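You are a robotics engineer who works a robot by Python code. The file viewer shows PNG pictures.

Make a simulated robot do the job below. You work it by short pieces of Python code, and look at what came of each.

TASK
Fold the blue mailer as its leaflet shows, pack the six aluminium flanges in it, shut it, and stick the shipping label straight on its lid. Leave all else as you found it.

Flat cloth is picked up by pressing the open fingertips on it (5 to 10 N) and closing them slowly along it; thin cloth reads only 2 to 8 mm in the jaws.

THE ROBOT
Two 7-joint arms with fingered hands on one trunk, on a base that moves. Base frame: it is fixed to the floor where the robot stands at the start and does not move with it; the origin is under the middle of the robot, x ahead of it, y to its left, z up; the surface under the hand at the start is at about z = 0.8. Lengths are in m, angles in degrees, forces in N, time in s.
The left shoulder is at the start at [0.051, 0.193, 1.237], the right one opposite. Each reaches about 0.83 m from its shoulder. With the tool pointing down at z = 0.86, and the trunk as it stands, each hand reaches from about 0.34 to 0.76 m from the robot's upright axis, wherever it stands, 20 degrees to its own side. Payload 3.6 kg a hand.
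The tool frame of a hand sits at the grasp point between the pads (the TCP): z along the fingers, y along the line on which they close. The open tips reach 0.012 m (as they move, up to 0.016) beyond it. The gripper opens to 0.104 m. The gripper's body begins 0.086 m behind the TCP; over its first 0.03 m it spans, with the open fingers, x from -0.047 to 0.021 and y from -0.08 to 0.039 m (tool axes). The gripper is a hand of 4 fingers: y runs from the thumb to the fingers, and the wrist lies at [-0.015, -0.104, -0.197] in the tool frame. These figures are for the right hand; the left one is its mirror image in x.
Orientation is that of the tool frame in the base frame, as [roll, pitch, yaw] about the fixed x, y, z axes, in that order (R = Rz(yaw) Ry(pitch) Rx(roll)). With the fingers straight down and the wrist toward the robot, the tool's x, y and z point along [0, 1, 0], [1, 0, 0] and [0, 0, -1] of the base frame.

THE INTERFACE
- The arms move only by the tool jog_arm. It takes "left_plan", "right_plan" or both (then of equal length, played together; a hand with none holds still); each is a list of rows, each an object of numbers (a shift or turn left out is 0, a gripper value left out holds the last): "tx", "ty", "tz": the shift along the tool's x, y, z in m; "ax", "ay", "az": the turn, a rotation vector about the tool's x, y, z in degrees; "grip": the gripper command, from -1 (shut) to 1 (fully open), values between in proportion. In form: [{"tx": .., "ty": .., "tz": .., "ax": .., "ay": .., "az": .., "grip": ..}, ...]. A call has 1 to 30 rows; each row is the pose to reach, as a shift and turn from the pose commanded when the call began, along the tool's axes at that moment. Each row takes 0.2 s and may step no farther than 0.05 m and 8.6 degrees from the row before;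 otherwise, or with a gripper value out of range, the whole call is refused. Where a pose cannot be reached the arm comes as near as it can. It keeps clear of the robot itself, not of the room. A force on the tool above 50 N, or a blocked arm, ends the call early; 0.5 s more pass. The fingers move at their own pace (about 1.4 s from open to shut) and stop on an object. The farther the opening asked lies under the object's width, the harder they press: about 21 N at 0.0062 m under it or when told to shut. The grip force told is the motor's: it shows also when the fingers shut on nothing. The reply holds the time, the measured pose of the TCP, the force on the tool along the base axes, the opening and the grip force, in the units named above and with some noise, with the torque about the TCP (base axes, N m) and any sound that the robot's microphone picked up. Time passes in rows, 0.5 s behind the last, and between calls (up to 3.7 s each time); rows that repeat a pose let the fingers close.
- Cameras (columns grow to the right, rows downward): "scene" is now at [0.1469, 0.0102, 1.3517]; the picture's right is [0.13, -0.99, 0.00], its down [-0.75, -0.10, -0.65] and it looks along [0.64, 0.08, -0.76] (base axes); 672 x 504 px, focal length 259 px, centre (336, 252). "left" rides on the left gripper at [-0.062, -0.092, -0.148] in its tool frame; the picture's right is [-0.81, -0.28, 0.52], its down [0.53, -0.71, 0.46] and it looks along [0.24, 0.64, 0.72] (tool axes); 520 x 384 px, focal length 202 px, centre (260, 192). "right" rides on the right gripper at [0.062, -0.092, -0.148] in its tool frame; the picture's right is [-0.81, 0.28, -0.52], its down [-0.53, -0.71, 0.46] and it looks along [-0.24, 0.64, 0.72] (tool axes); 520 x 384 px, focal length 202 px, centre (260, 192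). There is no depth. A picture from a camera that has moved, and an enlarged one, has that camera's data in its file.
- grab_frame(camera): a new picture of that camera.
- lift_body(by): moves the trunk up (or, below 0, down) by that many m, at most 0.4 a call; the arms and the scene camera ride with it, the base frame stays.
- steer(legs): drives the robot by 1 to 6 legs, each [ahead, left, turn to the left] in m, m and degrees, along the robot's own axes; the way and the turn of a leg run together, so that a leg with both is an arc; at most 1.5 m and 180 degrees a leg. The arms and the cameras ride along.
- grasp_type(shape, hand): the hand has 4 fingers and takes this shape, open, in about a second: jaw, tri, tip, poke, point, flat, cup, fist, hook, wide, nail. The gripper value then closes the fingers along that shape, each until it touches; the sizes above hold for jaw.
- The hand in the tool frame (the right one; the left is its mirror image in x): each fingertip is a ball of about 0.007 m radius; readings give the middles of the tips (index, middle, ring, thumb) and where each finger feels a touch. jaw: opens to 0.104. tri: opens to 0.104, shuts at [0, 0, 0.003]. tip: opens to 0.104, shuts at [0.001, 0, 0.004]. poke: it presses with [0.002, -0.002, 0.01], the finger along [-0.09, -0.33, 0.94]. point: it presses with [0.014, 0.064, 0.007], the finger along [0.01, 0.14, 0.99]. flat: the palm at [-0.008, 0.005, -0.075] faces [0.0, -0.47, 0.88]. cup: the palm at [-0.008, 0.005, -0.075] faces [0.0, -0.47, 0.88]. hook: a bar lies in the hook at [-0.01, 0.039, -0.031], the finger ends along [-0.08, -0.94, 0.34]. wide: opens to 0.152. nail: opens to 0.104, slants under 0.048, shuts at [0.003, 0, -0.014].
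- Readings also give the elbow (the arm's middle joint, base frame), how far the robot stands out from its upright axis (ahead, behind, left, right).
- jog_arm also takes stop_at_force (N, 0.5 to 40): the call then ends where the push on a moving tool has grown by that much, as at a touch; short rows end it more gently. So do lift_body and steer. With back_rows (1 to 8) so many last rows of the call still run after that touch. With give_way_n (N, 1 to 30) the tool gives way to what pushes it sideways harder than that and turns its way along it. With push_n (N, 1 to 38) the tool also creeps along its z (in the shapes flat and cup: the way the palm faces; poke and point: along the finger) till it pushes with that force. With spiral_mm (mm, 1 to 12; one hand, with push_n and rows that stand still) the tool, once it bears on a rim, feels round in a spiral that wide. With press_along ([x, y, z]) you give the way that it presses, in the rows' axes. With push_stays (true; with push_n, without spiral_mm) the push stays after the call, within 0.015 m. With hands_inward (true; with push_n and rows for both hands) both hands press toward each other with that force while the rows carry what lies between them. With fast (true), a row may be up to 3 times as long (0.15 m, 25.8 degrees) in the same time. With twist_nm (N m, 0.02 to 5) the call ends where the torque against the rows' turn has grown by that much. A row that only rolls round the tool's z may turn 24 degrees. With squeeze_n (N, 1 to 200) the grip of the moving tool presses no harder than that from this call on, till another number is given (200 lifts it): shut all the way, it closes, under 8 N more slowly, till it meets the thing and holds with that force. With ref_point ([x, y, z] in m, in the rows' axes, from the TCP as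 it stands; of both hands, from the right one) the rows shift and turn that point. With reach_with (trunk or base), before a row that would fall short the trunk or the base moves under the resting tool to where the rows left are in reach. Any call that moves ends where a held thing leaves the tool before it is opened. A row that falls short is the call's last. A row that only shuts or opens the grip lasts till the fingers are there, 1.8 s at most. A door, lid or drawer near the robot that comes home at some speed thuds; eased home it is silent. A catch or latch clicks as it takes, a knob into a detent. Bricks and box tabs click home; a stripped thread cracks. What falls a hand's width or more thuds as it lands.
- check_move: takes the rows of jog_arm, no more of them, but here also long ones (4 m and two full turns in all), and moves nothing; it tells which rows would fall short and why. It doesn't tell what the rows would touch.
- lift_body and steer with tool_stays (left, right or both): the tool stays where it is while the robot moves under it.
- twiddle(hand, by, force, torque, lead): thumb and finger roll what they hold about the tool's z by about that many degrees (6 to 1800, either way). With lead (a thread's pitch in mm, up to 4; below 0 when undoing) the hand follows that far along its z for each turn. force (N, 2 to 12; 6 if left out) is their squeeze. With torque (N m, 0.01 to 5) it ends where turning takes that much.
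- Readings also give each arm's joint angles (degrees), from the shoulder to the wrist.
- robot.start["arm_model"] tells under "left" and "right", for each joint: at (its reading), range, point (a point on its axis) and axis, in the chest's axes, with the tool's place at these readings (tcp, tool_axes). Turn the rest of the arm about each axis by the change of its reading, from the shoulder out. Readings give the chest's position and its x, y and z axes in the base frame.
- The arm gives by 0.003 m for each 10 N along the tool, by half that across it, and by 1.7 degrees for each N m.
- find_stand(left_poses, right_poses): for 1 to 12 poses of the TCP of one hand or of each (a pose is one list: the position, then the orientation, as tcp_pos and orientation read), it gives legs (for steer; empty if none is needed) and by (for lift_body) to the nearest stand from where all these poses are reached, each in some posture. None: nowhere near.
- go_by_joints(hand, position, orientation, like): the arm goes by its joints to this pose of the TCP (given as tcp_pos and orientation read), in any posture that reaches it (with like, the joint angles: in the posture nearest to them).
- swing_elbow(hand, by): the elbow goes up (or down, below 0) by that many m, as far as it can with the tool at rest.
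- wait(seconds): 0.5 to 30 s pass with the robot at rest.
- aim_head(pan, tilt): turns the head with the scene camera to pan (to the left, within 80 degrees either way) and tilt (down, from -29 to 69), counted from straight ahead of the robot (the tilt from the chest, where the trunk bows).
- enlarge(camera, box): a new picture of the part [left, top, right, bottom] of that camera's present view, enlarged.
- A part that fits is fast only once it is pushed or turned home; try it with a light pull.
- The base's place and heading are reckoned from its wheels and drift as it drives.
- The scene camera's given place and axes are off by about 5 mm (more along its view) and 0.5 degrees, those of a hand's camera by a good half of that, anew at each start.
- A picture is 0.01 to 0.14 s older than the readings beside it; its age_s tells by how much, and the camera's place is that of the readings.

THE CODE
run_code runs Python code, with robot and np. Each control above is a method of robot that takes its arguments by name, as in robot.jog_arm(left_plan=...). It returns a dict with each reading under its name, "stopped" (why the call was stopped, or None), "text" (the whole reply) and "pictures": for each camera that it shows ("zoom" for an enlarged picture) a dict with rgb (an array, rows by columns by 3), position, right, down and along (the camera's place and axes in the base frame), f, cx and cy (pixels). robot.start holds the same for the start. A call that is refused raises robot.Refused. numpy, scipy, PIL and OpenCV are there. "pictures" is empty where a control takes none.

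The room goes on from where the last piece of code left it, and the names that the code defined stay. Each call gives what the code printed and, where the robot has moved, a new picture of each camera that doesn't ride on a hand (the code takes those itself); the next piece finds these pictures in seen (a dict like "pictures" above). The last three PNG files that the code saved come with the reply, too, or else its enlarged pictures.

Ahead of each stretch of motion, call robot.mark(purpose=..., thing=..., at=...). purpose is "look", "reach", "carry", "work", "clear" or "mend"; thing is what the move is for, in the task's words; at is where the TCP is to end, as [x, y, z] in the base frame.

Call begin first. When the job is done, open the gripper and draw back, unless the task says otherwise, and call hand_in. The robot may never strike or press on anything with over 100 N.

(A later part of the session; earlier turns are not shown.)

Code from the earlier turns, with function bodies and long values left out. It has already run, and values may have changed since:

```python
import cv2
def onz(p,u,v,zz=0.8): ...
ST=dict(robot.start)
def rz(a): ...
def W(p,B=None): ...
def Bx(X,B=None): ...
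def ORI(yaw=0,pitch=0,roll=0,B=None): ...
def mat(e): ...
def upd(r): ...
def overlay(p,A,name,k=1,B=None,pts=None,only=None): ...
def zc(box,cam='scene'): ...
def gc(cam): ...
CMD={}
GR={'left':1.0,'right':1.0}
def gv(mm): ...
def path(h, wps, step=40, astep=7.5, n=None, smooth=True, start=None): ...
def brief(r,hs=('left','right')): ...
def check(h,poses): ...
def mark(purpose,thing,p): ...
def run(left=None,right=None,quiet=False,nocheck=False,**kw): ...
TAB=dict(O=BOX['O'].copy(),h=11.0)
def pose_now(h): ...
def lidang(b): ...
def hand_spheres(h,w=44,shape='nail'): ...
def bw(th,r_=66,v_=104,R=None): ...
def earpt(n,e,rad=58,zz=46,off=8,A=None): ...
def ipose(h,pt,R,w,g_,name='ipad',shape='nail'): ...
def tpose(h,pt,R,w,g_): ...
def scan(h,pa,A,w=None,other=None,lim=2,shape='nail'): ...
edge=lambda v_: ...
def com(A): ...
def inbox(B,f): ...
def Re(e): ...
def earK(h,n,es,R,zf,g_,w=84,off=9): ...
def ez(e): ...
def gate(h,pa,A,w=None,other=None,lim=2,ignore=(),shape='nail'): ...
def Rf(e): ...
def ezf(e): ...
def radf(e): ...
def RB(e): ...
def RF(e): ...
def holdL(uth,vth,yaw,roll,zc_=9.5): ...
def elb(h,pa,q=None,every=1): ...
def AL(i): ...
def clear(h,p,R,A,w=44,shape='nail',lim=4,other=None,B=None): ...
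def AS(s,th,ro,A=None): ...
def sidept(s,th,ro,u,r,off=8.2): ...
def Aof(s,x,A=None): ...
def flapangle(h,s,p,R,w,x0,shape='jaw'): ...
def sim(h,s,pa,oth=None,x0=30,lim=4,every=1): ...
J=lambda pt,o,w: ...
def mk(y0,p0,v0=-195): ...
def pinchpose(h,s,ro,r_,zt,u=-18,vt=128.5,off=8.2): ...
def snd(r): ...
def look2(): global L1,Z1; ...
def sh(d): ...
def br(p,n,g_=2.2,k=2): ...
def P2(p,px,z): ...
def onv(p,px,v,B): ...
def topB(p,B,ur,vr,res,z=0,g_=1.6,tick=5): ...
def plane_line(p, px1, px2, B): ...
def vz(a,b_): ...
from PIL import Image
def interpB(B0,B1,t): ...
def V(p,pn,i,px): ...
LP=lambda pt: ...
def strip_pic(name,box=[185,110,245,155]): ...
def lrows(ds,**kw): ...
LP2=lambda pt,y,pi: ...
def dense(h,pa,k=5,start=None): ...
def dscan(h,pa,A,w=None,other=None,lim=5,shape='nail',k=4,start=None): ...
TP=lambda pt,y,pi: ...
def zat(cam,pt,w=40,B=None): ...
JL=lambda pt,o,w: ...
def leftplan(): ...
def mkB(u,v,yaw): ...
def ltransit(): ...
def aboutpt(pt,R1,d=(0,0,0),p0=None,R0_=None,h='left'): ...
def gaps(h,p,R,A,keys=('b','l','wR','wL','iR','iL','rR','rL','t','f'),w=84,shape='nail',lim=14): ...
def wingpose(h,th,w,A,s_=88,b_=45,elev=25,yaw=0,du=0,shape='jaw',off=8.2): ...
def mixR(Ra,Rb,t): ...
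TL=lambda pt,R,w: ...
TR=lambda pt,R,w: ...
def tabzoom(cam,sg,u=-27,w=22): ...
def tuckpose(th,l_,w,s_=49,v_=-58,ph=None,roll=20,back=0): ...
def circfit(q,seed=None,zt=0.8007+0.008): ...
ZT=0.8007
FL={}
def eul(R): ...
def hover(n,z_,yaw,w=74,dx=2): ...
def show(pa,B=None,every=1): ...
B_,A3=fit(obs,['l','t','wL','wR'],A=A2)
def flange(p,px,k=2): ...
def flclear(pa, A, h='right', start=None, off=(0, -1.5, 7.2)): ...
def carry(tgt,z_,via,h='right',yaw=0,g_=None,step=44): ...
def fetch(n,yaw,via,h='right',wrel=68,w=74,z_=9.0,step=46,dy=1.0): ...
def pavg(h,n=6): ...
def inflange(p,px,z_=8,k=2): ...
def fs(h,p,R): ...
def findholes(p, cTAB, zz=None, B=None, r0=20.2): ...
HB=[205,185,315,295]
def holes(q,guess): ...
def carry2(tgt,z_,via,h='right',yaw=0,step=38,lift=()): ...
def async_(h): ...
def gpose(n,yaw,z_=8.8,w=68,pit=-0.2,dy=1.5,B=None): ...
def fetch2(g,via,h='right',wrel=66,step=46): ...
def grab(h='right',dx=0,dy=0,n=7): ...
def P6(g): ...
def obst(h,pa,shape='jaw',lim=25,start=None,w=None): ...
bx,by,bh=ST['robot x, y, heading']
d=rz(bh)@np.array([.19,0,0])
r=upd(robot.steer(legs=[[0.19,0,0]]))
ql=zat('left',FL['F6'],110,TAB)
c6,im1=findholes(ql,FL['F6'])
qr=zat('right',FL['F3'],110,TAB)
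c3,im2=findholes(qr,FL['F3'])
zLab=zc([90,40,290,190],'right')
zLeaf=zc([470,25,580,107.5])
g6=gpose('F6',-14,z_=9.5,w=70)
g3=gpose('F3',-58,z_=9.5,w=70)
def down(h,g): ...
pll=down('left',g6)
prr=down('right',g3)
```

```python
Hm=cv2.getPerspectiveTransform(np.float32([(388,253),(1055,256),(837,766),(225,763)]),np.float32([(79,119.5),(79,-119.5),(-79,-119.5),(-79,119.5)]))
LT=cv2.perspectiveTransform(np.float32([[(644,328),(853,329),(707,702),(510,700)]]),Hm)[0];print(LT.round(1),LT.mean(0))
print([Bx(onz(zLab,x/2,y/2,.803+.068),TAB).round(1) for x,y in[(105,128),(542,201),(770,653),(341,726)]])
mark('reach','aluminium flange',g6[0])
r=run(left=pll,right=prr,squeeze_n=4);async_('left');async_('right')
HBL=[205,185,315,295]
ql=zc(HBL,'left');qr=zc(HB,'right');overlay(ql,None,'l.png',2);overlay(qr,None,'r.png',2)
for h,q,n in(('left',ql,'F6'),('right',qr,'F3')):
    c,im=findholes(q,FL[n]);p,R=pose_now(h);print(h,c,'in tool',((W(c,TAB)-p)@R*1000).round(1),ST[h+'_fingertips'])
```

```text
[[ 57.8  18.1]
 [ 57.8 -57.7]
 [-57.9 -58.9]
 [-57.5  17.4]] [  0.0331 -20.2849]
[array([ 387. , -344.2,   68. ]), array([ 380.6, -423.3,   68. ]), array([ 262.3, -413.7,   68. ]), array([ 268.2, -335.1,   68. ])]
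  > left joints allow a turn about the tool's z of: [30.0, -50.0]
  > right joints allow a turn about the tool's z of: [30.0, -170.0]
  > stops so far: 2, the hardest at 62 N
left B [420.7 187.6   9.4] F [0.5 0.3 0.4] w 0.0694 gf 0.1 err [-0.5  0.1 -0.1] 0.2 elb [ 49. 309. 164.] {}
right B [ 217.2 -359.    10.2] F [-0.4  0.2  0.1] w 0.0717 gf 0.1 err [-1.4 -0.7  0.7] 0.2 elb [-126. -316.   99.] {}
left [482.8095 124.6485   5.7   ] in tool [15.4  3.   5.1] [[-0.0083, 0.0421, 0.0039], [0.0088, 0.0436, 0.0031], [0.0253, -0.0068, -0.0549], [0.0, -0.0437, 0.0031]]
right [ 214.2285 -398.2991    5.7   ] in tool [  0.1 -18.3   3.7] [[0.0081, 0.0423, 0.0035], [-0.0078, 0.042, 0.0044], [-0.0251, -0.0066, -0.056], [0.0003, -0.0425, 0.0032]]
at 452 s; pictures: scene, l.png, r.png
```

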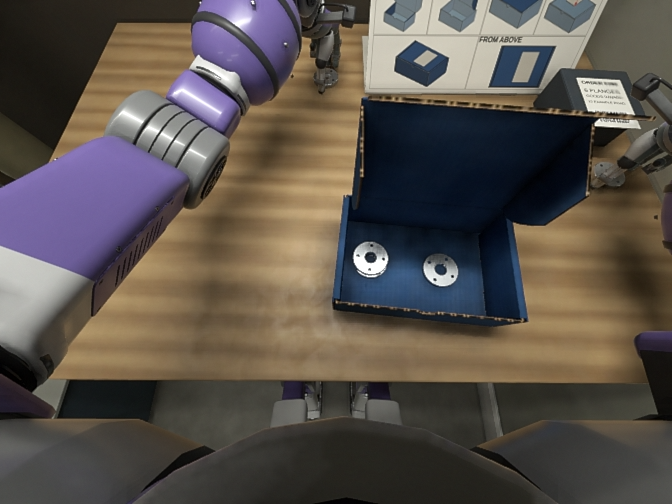

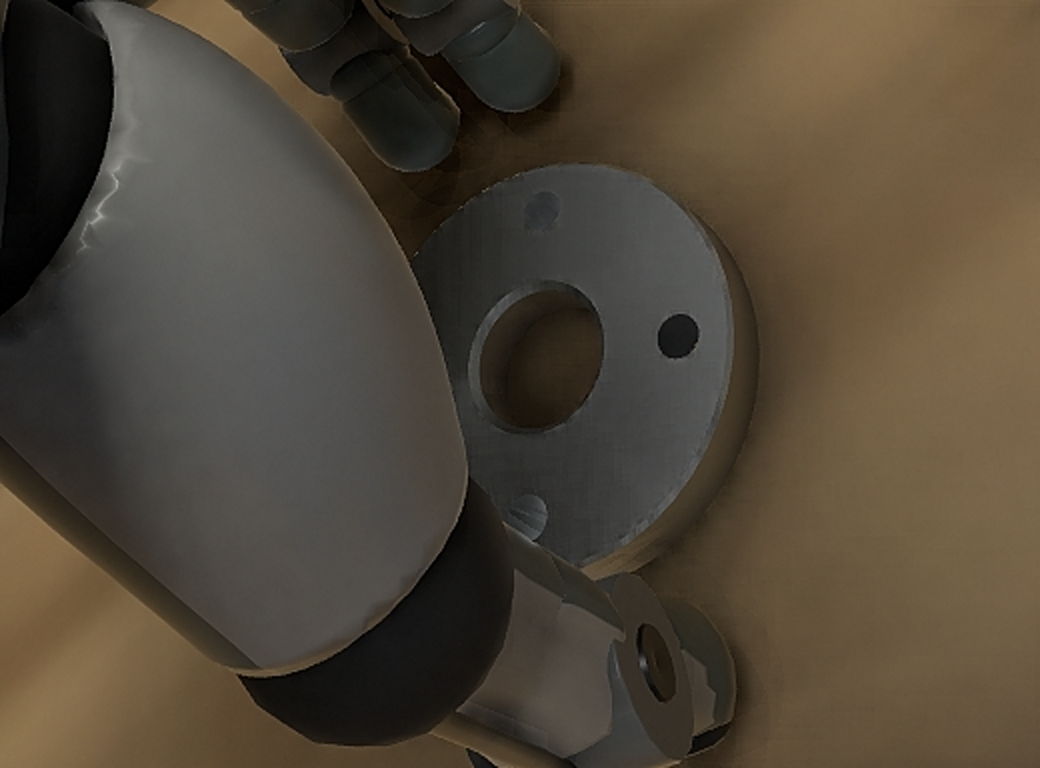

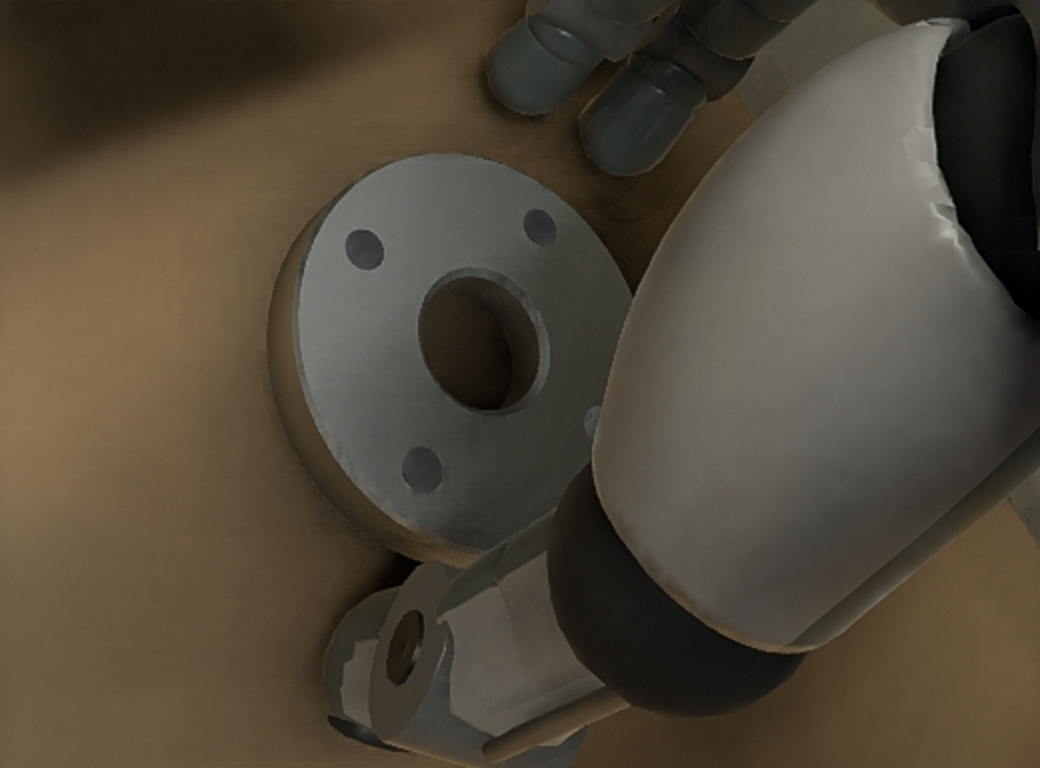

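```python
off={}
for h,q,px in(('left',ql,(537,357)),('right',qr,(485,341))):
    p,R=pose_now(h);off[h]=(onz(q,px[0]/2,px[1]/2,ZT+.008)-p)@R*1000;print(h,off[h].round(1))
pl_={}
for h in('left','right'):
    p,R=CMD[h];p=p+R@np.array([np.clip(off[h][0],-2,2),np.clip(off[h][1]+2.5,-2,2),0])/1000
    pl_[h]=[(p,R,GR[h])]*3+[(p,R,-1)]*8
r=run(**pl_,push_n=4,squeeze_n=4);async_('left');async_('right');print(ST['left_fingertips'],ST['right_fingertips'])
ql=zc(HBL,'left');qr=zc(HB,'right');overlay(ql,None,'l.png',2);overlay(qr,None,'r.png',2)
```

```text
left [ 1.8 -2.3  5.2]
right [-0.  -3.4  3.7]
  > left joints allow a turn about the tool's z of: [30.0, -50.0]
  > right joints allow a turn about the tool's z of: [30.0, -170.0]
  > stops so far: 2, the hardest at 62 N
left B [420.6 188.6   8.9] F [0.5 1.  5.1] w 0.0472 gf 3.7 err [0.1 0.1 1.5] 0.0 elb [ 48. 310. 168.] {'mean force': [0.45, 0.14, 3.96], 'touch': [[-0.0114, 0.0305, 0.0103], [0.008, 0.0243, 0.004], None, [0.0, -0.0297, 0.0061]]}
right B [ 215.6 -358.4    8.6] F [ 1.3 -0.8  3.6] w 0.048 gf 3.6 err [ 0.2 -0.1  1.1] 0.0 elb [-127. -313.  101.] {'mean force': [0.66, -0.47, 3.74], 'touch': [[0.0091, 0.0287, 0.0078], [-0.0097, 0.0241, 0.0057], None, [0.0001, -0.0291, 0.0033]]}
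[[-0.0096, 0.0304, 0.0041], [0.0084, 0.0303, 0.0036], [0.0258, -0.0072, -0.0601], [0.0002, -0.0346, 0.0032]] [[0.0096, 0.0301, 0.0038], [-0.0082, 0.0299, 0.0048], [-0.0251, -0.0058, -0.0615], [0.0003, -0.034, 0.0032]]
at 455 s; pictures: scene, l.png, r.png
```

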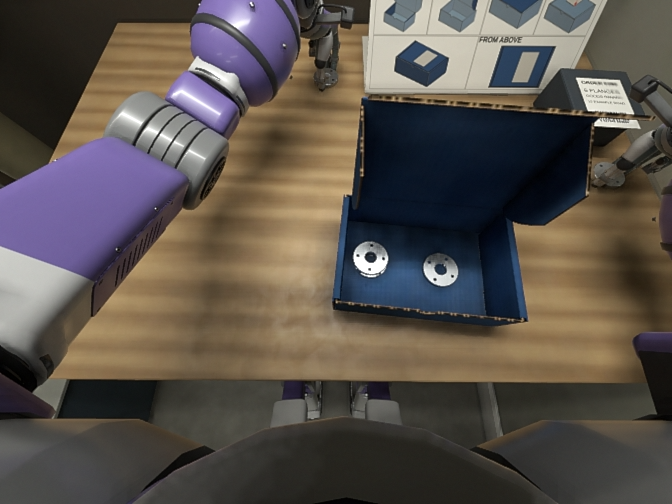

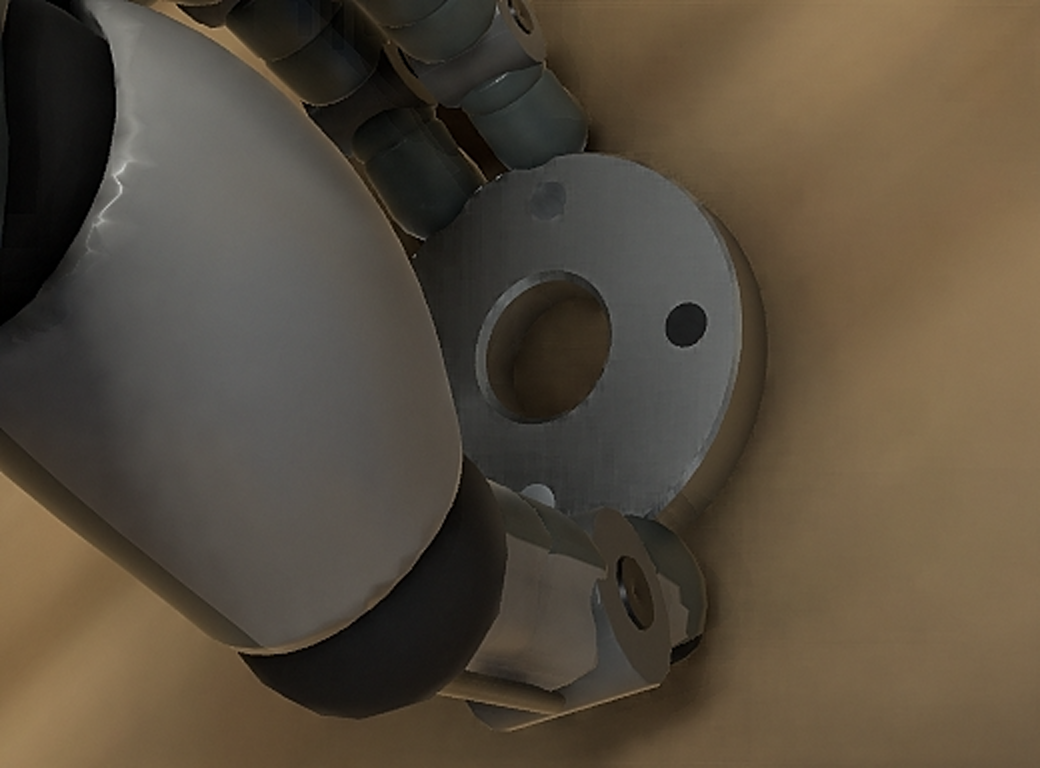

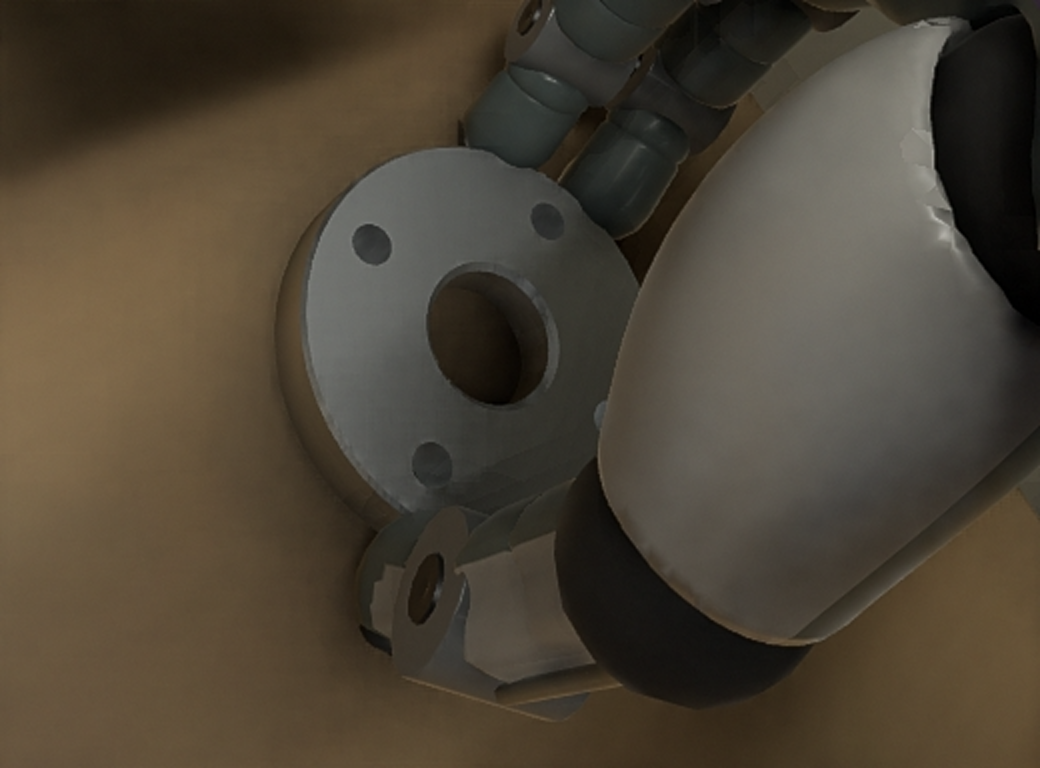

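```python
def fshift(q0,q1):
    out=[]
    for c in((545,347) if q0 is ql else (492,335),):
        x,y=int(c[0]/2),int(c[1]/2)
        def f(q):
            g=cv2.GaussianBlur(q['rgb'].astype(np.float32)[...,0]/(q['rgb'].astype(np.float32)[...,2]+8),(0,0),1.2);return np.hypot(cv2.Sobel(g,cv2.CV_32F,1,0),cv2.Sobel(g,cv2.CV_32F,0,1))
        a,b=f(q0),f(q1);m=cv2.matchTemplate(b[y-110:y+90,x-125:x+125],a[y-100:y+80,x-115:x+115],cv2.TM_CCOEFF_NORMED);i,j=np.unravel_index(m.argmax(),m.shape);out.append((j-10,i-10,round(float(m.max()),2)))
    return out
pl_={}
for h,d in(('left',(-30,50)),('right',(-28,18))):
    p,R=CMD[h];d=rz(TAB['h'])@np.array([*d,0])/1000
    pl_[h]=[(p+[0,0,.005],R,-1),(p+[0,0,.013],R,-1),(p+d*.3+[0,0,.019],R,-1),(p+d*.7+[0,0,.022],R,-1),(p+d+[0,0,.022],R,-1)]
mark('carry','aluminium flange',W((3,-44,20)))
r=run(**pl_);print(ST['left_fingertips'],ST['right_fingertips'])
ql1=zc(HBL,'left');qr1=zc(HB,'right');overlay(ql1,None,'l.png',2);overlay(qr1,None,'r.png',2)
```

```text
> left joints allow a turn about the tool's z of: [60.0, -80.0]
  > right joints allow a turn about the tool's z of: [20.0, -230.0]
  > stops so far: 2, the hardest at 62 N
left B [384.7 235.1  29. ] F [0.1 0.4 0.2] w 0.0464 gf 3.7 err [-1.5  0.7 -1.3] 0.4 elb [ 24. 360. 144.] {'touch': [[-0.0068, 0.0237, 0.0042], [0.0078, 0.0238, 0.0036], None, [0.0011, -0.0282, 0.0037]]}
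right B [ 186.4 -342.6   28.2] F [ 0.6 -0.2 -1.6] w 0.0478 gf 3.6 err [-0.4  0.2 -1.3] 0.3 elb [-143. -316.   97.] {'touch': [[0.0068, 0.0254, 0.0044], [-0.0076, 0.0241, 0.0037], None, [-0.0019, -0.0284, 0.0032]]}
[[-0.0093, 0.029, 0.0043], [0.0084, 0.0303, 0.0036], [0.0251, -0.0068, -0.062], [0.0002, -0.0346, 0.0032]] [[0.0096, 0.0301, 0.0038], [-0.0082, 0.0299, 0.0048], [-0.0251, -0.0046, -0.0624], [0.0003, -0.034, 0.0032]]
at 457 s; pictures: scene, l.png, r.png
```

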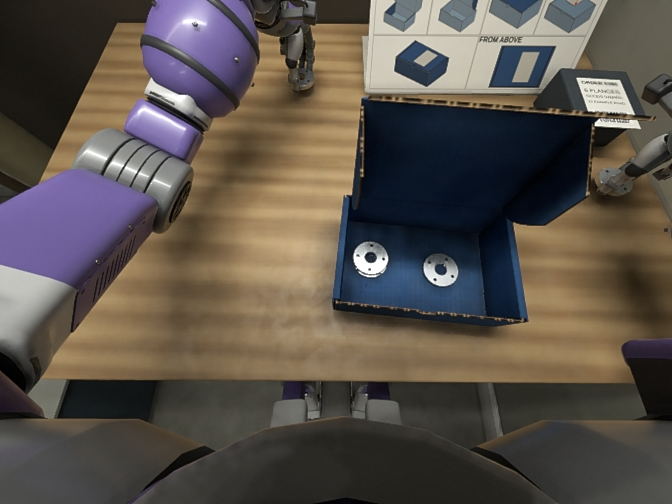

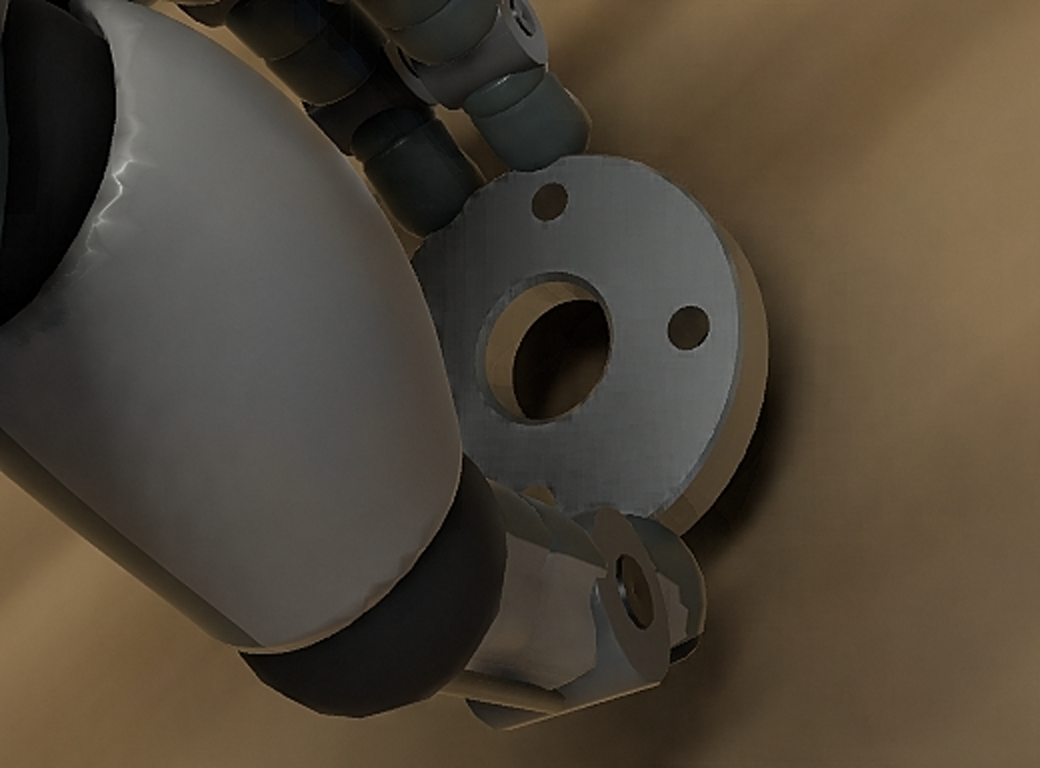

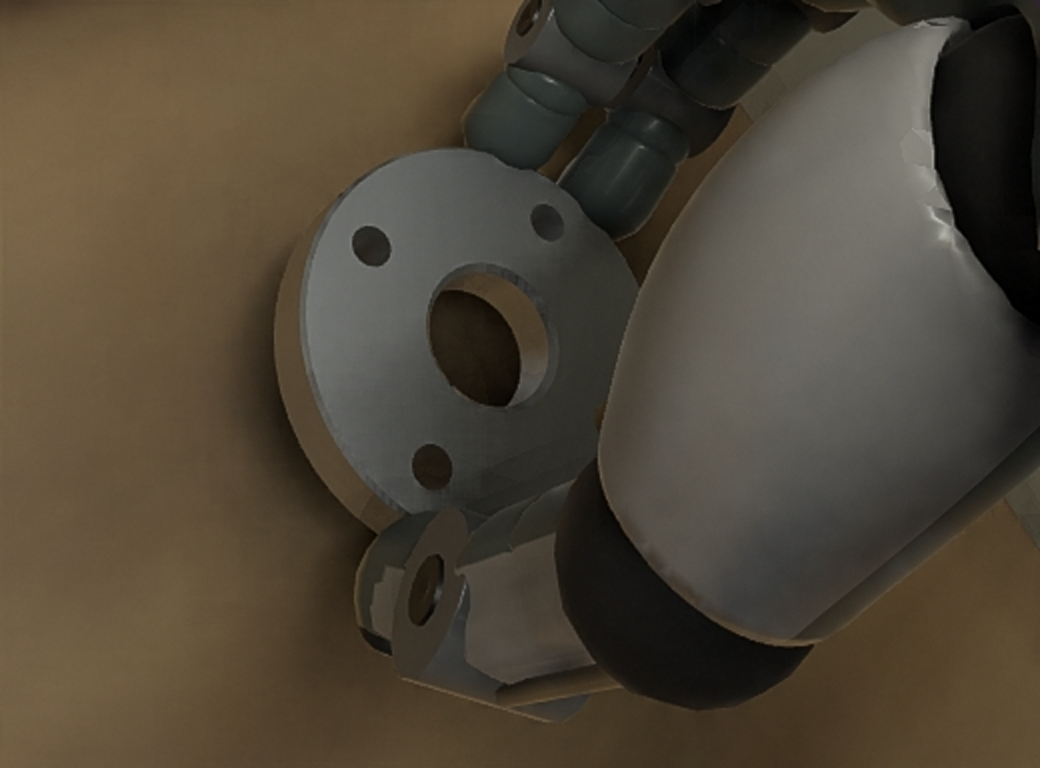

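```python
d=rz(ST['robot x, y, heading'][2])@np.array([-.205,0,0])
for h in('left','right'):
    pa=[(CMD[h][0]+d*t,CMD[h][1],GR[h]) for t in(.25,.5,.75,1)];res=dscan(h,pa,A3,w=52,shape='jaw',lim=18)
    assert not [k for k in res if 'ROOM' not in k and 'table' not in k],res
r=upd(robot.steer(legs=[[-0.205,0,0]]));brief(r);snd(r);print(ST['robot x, y, heading'])
ql2=zc(HBL,'left');qr2=zc(HB,'right')
HL=holes(ql1,[(550,201),(688,327)]);HR=holes(qr1,[(371,245),(547,222),(432,466)])
dl=holes(ql2,HL)-HL;dr=holes(qr2,HR)-HR;print(dl.round(1).tolist(),dr.round(1).tolist())
if max(abs(dl).max(),abs(dr).max())<4:
    r=upd(robot.lift_body(by=0.08));brief(r);snd(r)
    upd(robot.aim_head(pan=-5,tilt=55))
async_('left');async_('right')
ps=gc('scene');overlay(ps,A3,'s.png',2);overlay(zc(HBL,'left'),None,'l.png',2);overlay(zc(HB,'right'),None,'r.png',2)
```

```text
left 4 rows {}
right 4 rows {'ring/ROOM': (10, 2.75)}
  > stops so far: 2, the hardest at 62 N
left B [180.8 216.7  30.5] F [ 0.  -0.9 -0.7] w 0.0469 gf 3.7 err [-205.4  -17.7    0.2] 0.5 elb [-180.  338.  141.] {'touch': [[-0.0061, 0.0244, 0.0039], [0.0087, 0.0236, 0.0038], None, [0.0001, -0.0285, 0.0033]]}
right B [ -16.4 -361.2   29.5] F [-0.7 -0.7 -0.3] w 0.0478 gf 4.5 err [-203.2  -18.3    0. ] 0.3 elb [-347. -335.  100.] {'touch': [[0.0076, 0.0248, 0.0045], [-0.008, 0.0238, 0.0038], None, [-0.0009, -0.0279, 0.0032]]}
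SOUND: []
[0.0229, 0.1823, 11.1]
[[-3.4, -0.5], [-5.1, -6.2]] [[-0.0, 0.1], [-1.4, -1.3], [0.2, 0.1]]
at 459 s; pictures: scene, s.png, l.png, r.png
```

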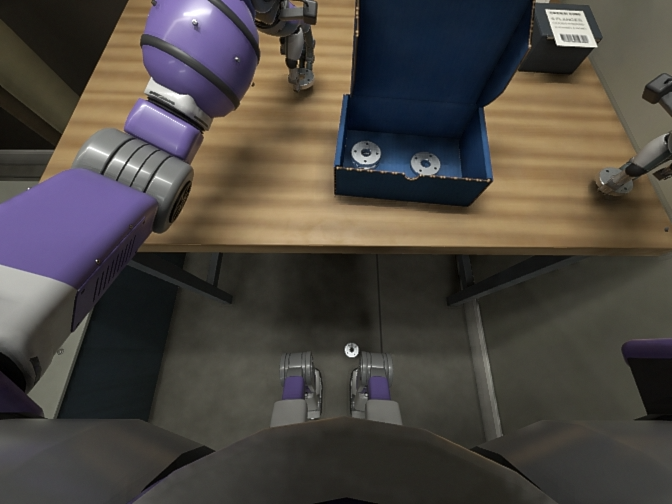

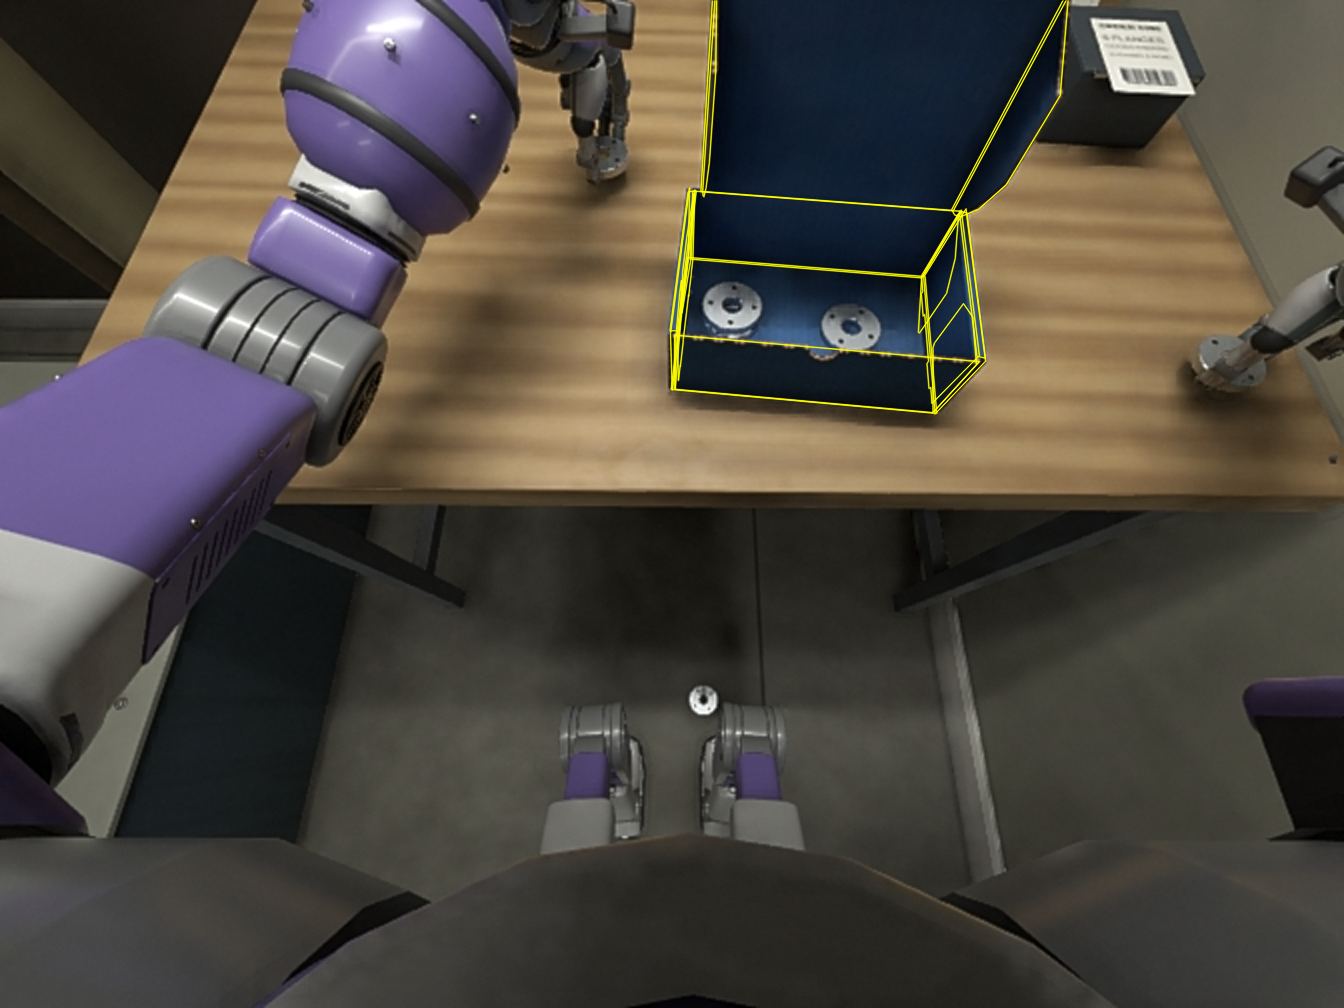

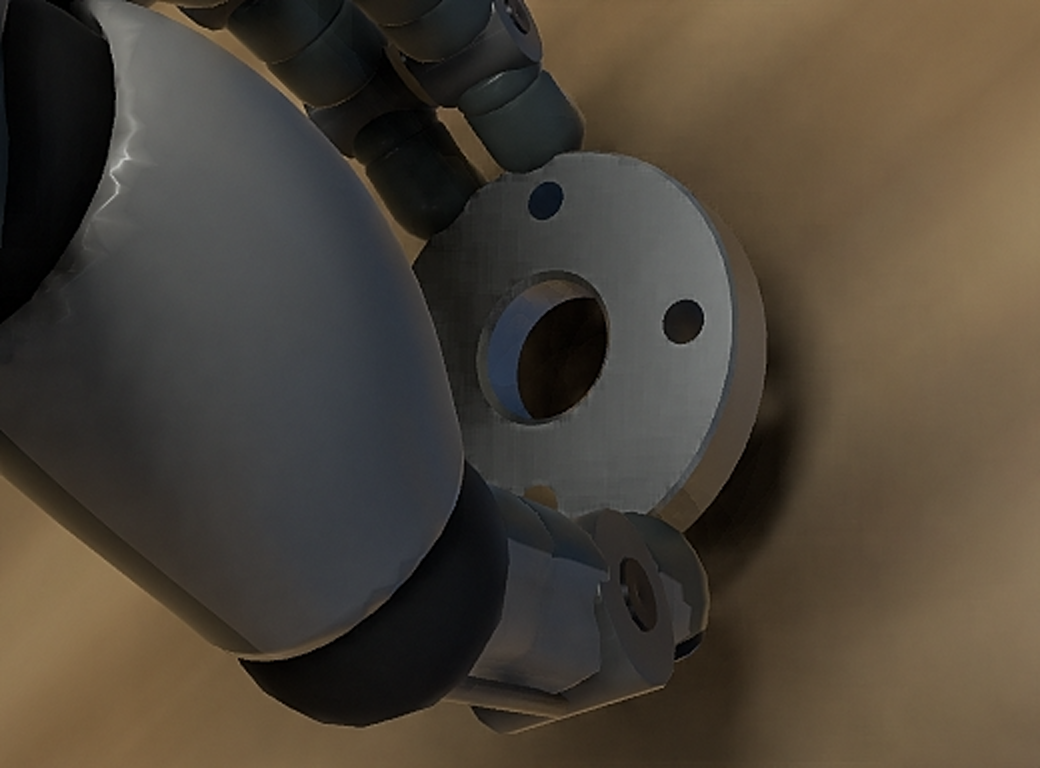

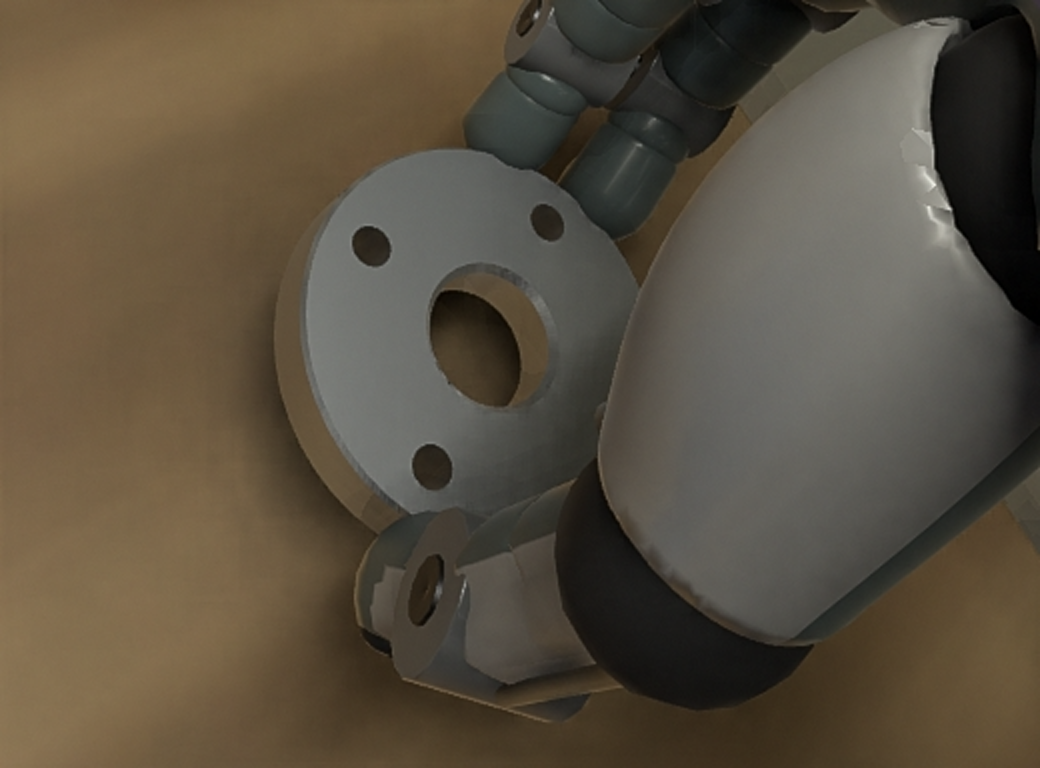

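```python
HL2=holes(ql2,HL);r=upd(robot.wait(seconds=1));ql3=zc(HBL,'left');print((holes(ql3,HL2)-HL2).round(1).tolist(),ST['left_fingertips'],r.get('left_touch'))
overlay(ql3,None,'l.png',2)
```

```text
[[0.6, -0.3], [-0.0, 0.0]] [[-0.0082, 0.0296, 0.0037], [0.0084, 0.0303, 0.0036], [0.0251, -0.0068, -0.062], [0.0002, -0.0346, 0.0032]] [[-0.0062, 0.0238, 0.0037], [0.0078, 0.0246, 0.0042], None, [0.0004, -0.028, 0.0028]]
at 460 s; pictures: scene, l.png
```

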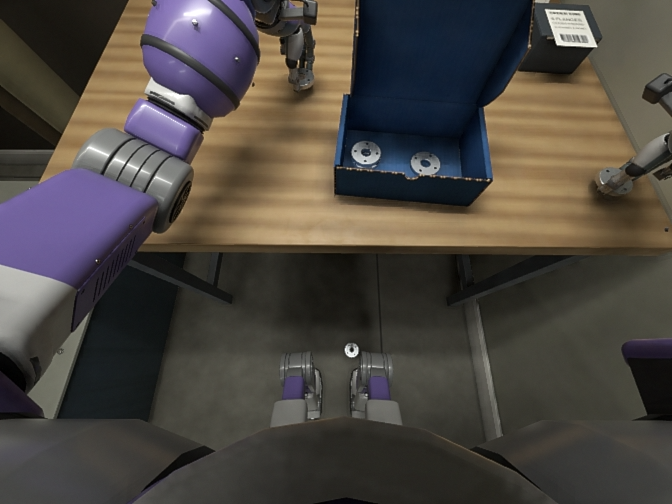

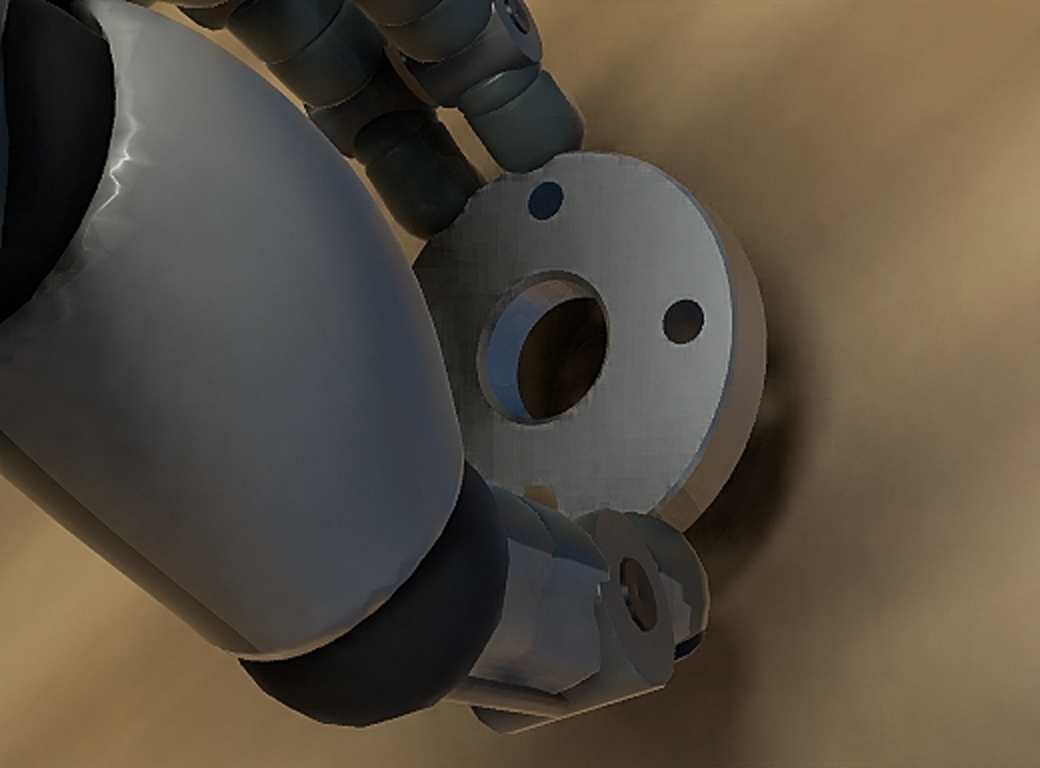

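```python
p,R=CMD['left'];HL3=holes(ql3,HL2)
pa=path('left',[(W((70,215,30)),mixR(R,ORI(0,-.2),.5),-1),(W((-52,196,31)),ORI(0,-.2),-1)],step=36)
pa=[(p+(pa[0][0]-p)*.4,R,-1)]+pa[:-1]+[(pa[-1][0]*.7+pa[-2][0]*.3,pa[-1][1],-1),pa[-1]]
print(check('left',pa));dscan('left',pa,A3,w=52,shape='jaw',lim=18);elb('left',pa[-1:])
mark('carry','aluminium flange',W((4,12,12)))
r=run(left=pa);ql4=zc(HBL,'left');print((holes(ql4,HL3)-HL3).round(1).tolist(),ST['left_fingertips']);overlay(ql4,None,'l.png',2)
```

```text
every row is in reach
left 9 rows {}
[-235.  356.   37.] [-95. 190. 229.] 0.0 [  54.   17.  -31.  132.    9. -108.   33.]
  > left joints allow a turn about the tool's z of: [240.0, -10.0]
  > stops so far: 2, the hardest at 62 N
left B [-52.8 196.1  31.1] F [ 0.4 -0.2 -0.7] w 0.0464 gf 4.1 err [-0.8  0.1  0.1] 0.2 elb [-304.  386.   49.] {'touch': [[-0.0068, 0.0239, 0.0046], [0.0087, 0.0234, 0.0043], None, [0.0014, -0.0283, 0.0045]]}
[[0.7, 4.6], [3.8, 9.9]] [[-0.0089, 0.0291, 0.0038], [0.0098, 0.0292, 0.0044], [0.0251, -0.0068, -0.062], [0.0002, -0.0346, 0.0032]]
at 462 s; pictures: scene, l.png
```

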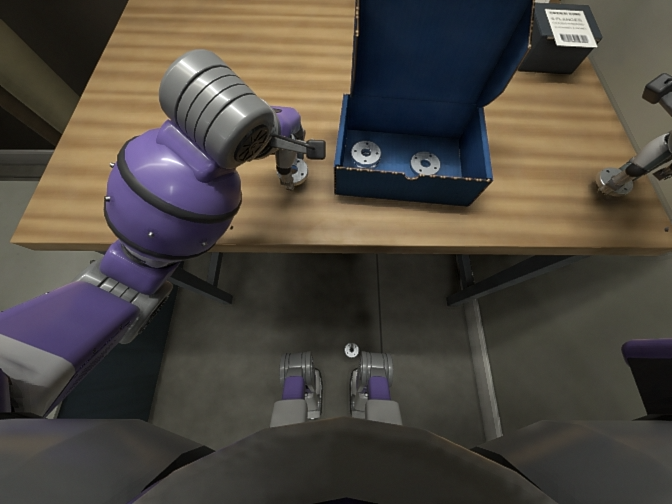

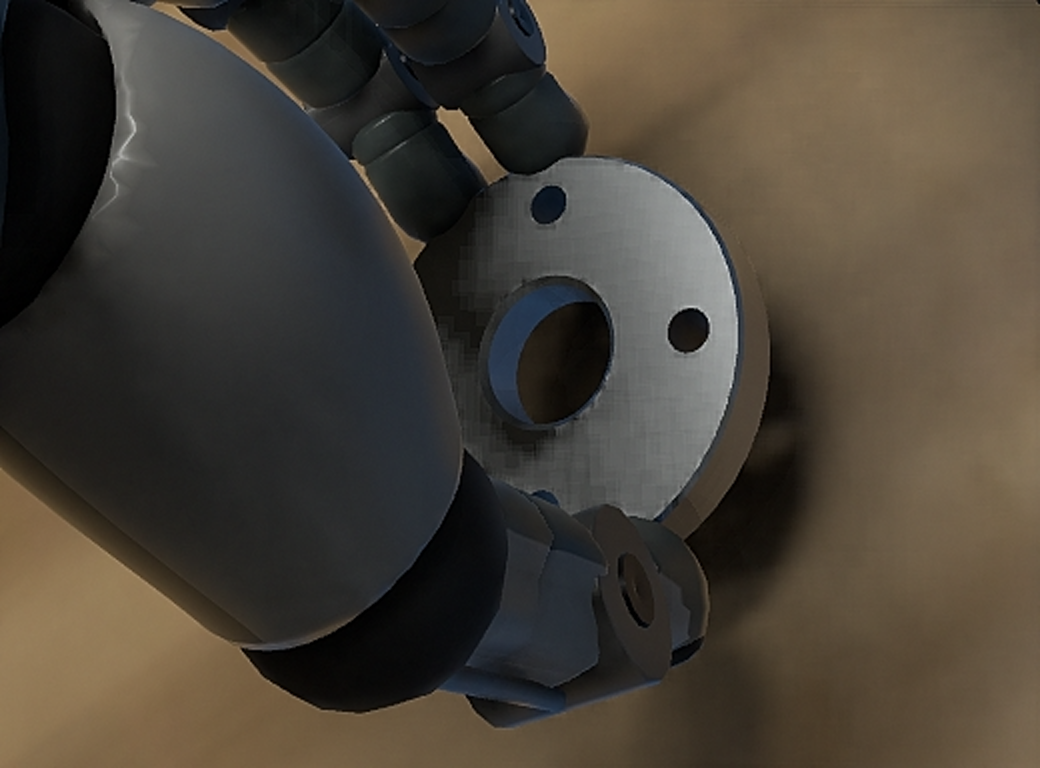

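```python
async_('left');p,R=CMD['left'];R1=ORI(0,-.2,-1.3);p1=W((-52.5,196,10.2))
mark('mend','aluminium flange',p1)
r=run(left=[(p1+[0,0,.008],R1,-1),(p1+[0,0,.001],R1,-1),(p1,R1,-1),(p1,R1,gv(60))])
async_('left');p,R=CMD['left']
r=run(left=[(p,R1,GR['left'])]*4,push_n=6,squeeze_n=4);print(ST['left_fingertips'])
overlay(zc(HBL,'left'),None,'l.png',2)
```

```text
> left joints allow a turn about the tool's z of: [240.0, -60.0]
  > stops so far: 2, the hardest at 62 N
left B [-53.6 195.4   9.6] F [-0.1  0.3  0.8] w 0.0628 gf 0.0 err [-1.1 -0.6 -0.6] 0.4 elb [-320.  390.   46.] {'touch': [None, [0.0132, 0.0393, 0.0116], None, None]}
  > left joints allow a turn about the tool's z of: [240.0, -60.0]
  > stops so far: 2, the hardest at 62 N
left B [-53.2 195.4   9.2] F [0.6 0.5 6.7] w 0.0569 gf 1.4 err [0.1 0.1 2. ] 0.0 elb [-319.  388.   45.] {'mean force': [1.01, 0.32, 5.98], 'touch': [None, [0.0134, 0.0353, 0.0119], None, [-0.0045, -0.0396, 0.0125]]}
[[-0.0086, 0.0348, 0.004], [0.0095, 0.0367, 0.0029], [0.0252, -0.0063, -0.0603], [0.0006, -0.0342, 0.0029]]
at 465 s; pictures: scene, l.png
```

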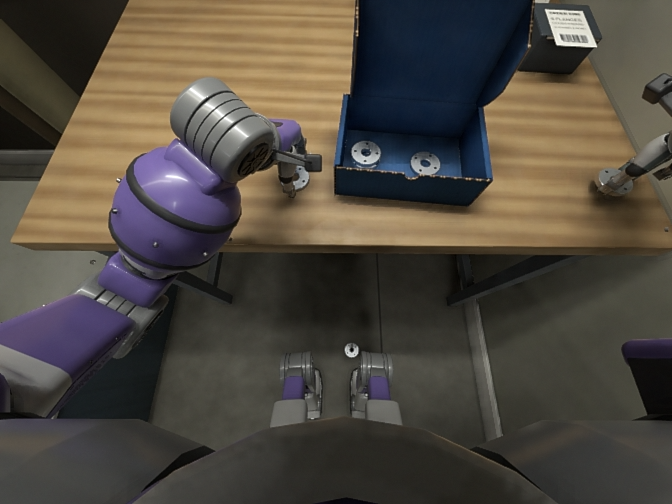

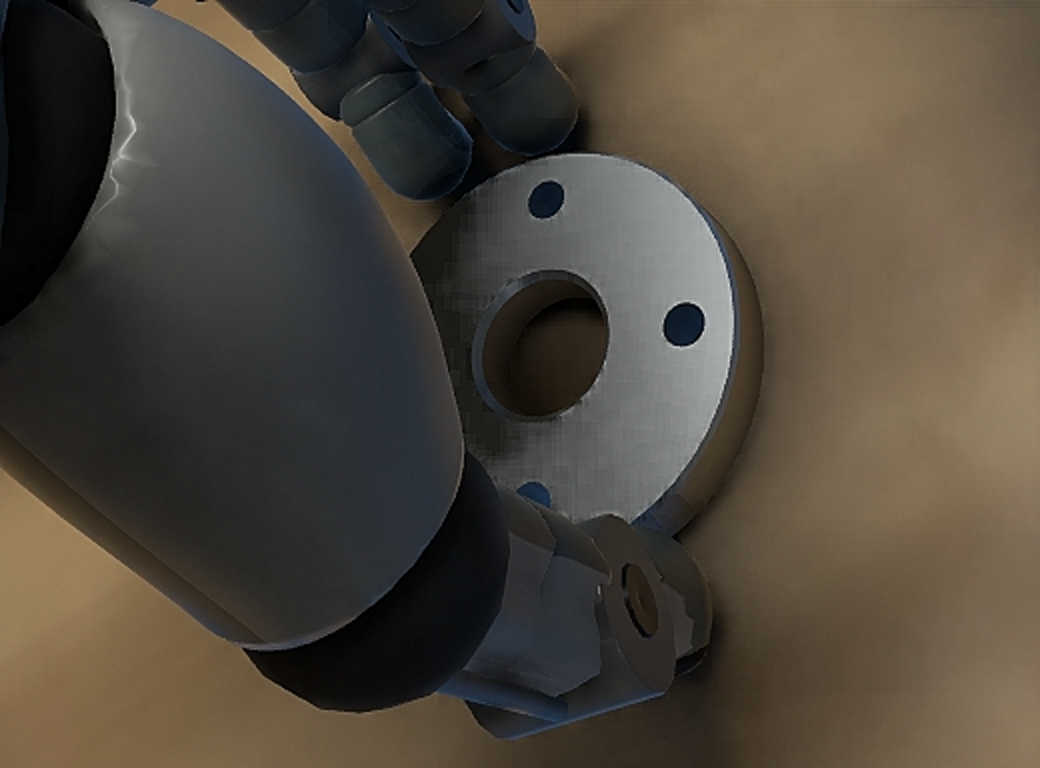

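```python
async_('left');p,R=CMD['left'];R1=ORI(0,-.3,-0.9)
r=run(left=[(p,R1,GR['left'])]+[(p,R1,-1)]*7,push_n=7,squeeze_n=4);print(ST['left_fingertips'])
qa=zc(HBL,'left');overlay(qa,None,'l.png',2);HL=holes(qa,[(548,200),(686,324)])
```

```text
> left joints allow a turn about the tool's z of: [240.0, -60.0]
  > stops so far: 2, the hardest at 62 N
left B [-52.3 196.    9.2] F [1.5 0.1 9. ] w 0.0481 gf 4.0 err [0.2 0.  2.7] 0.0 elb [-317.  391.   42.] {'mean force': [1.25, -0.11, 6.89], 'touch': [[-0.0084, 0.0271, 0.0062], [0.0121, 0.0302, 0.0097], None, [-0.0015, -0.031, 0.008]]}
[[-0.0082, 0.0303, 0.0041], [0.0092, 0.0319, 0.0026], [0.0241, -0.0059, -0.0631], [0.0002, -0.0322, 0.0027]]
at 467 s; pictures: scene, l.png
```

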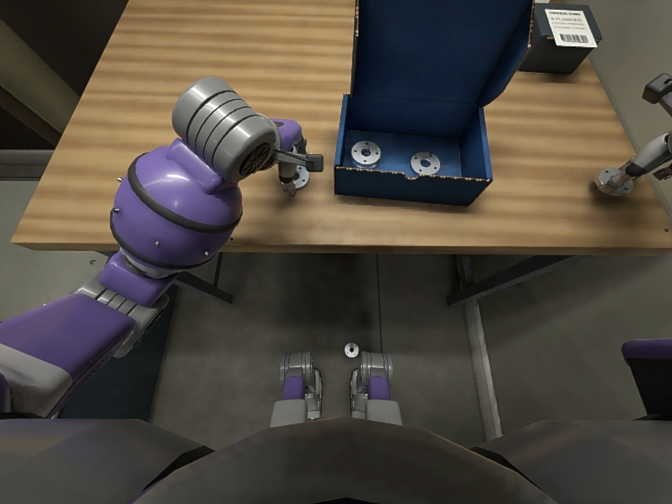

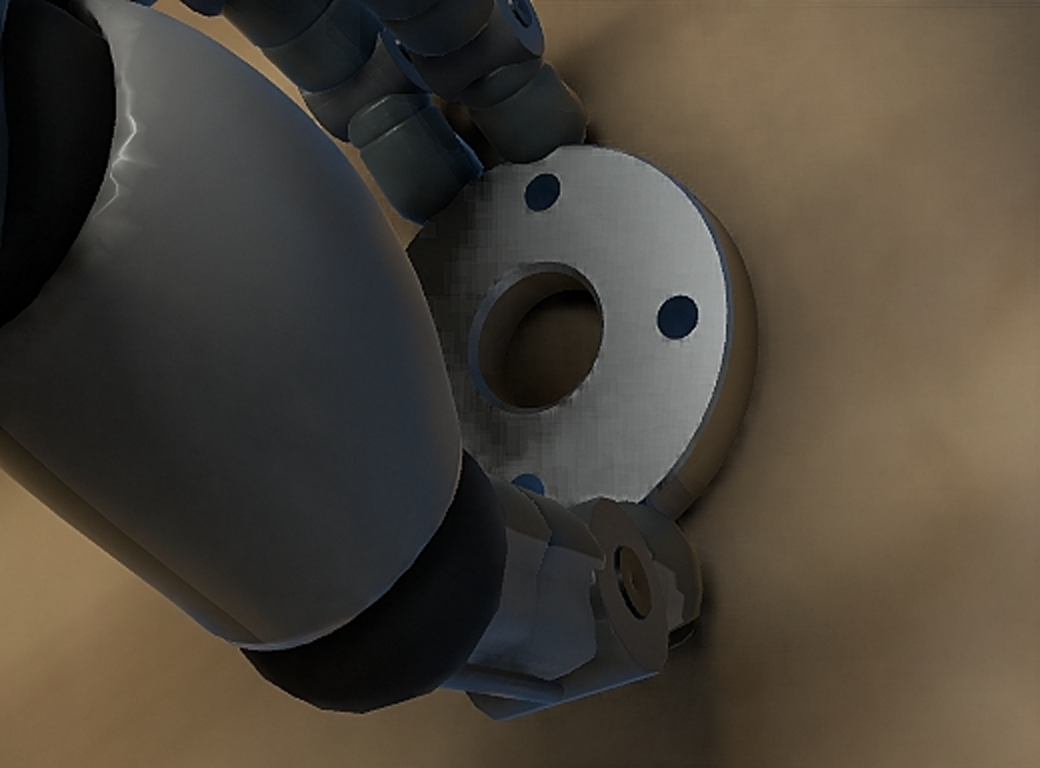

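```python
async_('left');p,R=CMD['left']
mark('carry','aluminium flange',W((4,12,12)))
r=run(left=[(p+[0,0,.005],R,-1),(p+[0,0,.012],R,-1),(p+[0,0,.019],R,-1)]);print(ST['left_fingertips'])
qb=zc(HBL,'left');HL1=holes(qb,[(543,192),(678,317)]);print((HL1-holes(qa,[(543,192),(678,317)])).round(1).tolist());overlay(qb,None,'l.png',2)
```

```text
> left joints allow a turn about the tool's z of: [240.0, -10.0]
  > stops so far: 2, the hardest at 62 N
left B [-52.7 194.6  24.4] F [ 0.3  0.1 -0.1] w 0.048 gf 3.9 err [ 0.2 -1.2 -1. ] 0.5 elb [-309.  385.   49.] {'touch': [[-0.007, 0.0255, 0.0038], [0.0077, 0.0249, 0.0042], None, [-0.0004, -0.0254, 0.0036]]}
[[-0.0082, 0.0303, 0.0041], [0.009, 0.0314, 0.0041], [0.0241, -0.0059, -0.0631], [0.0002, -0.0322, 0.0027]]
[[2.7, 1.2], [0.9, -0.3]]
at 469 s; pictures: scene, l.png
```

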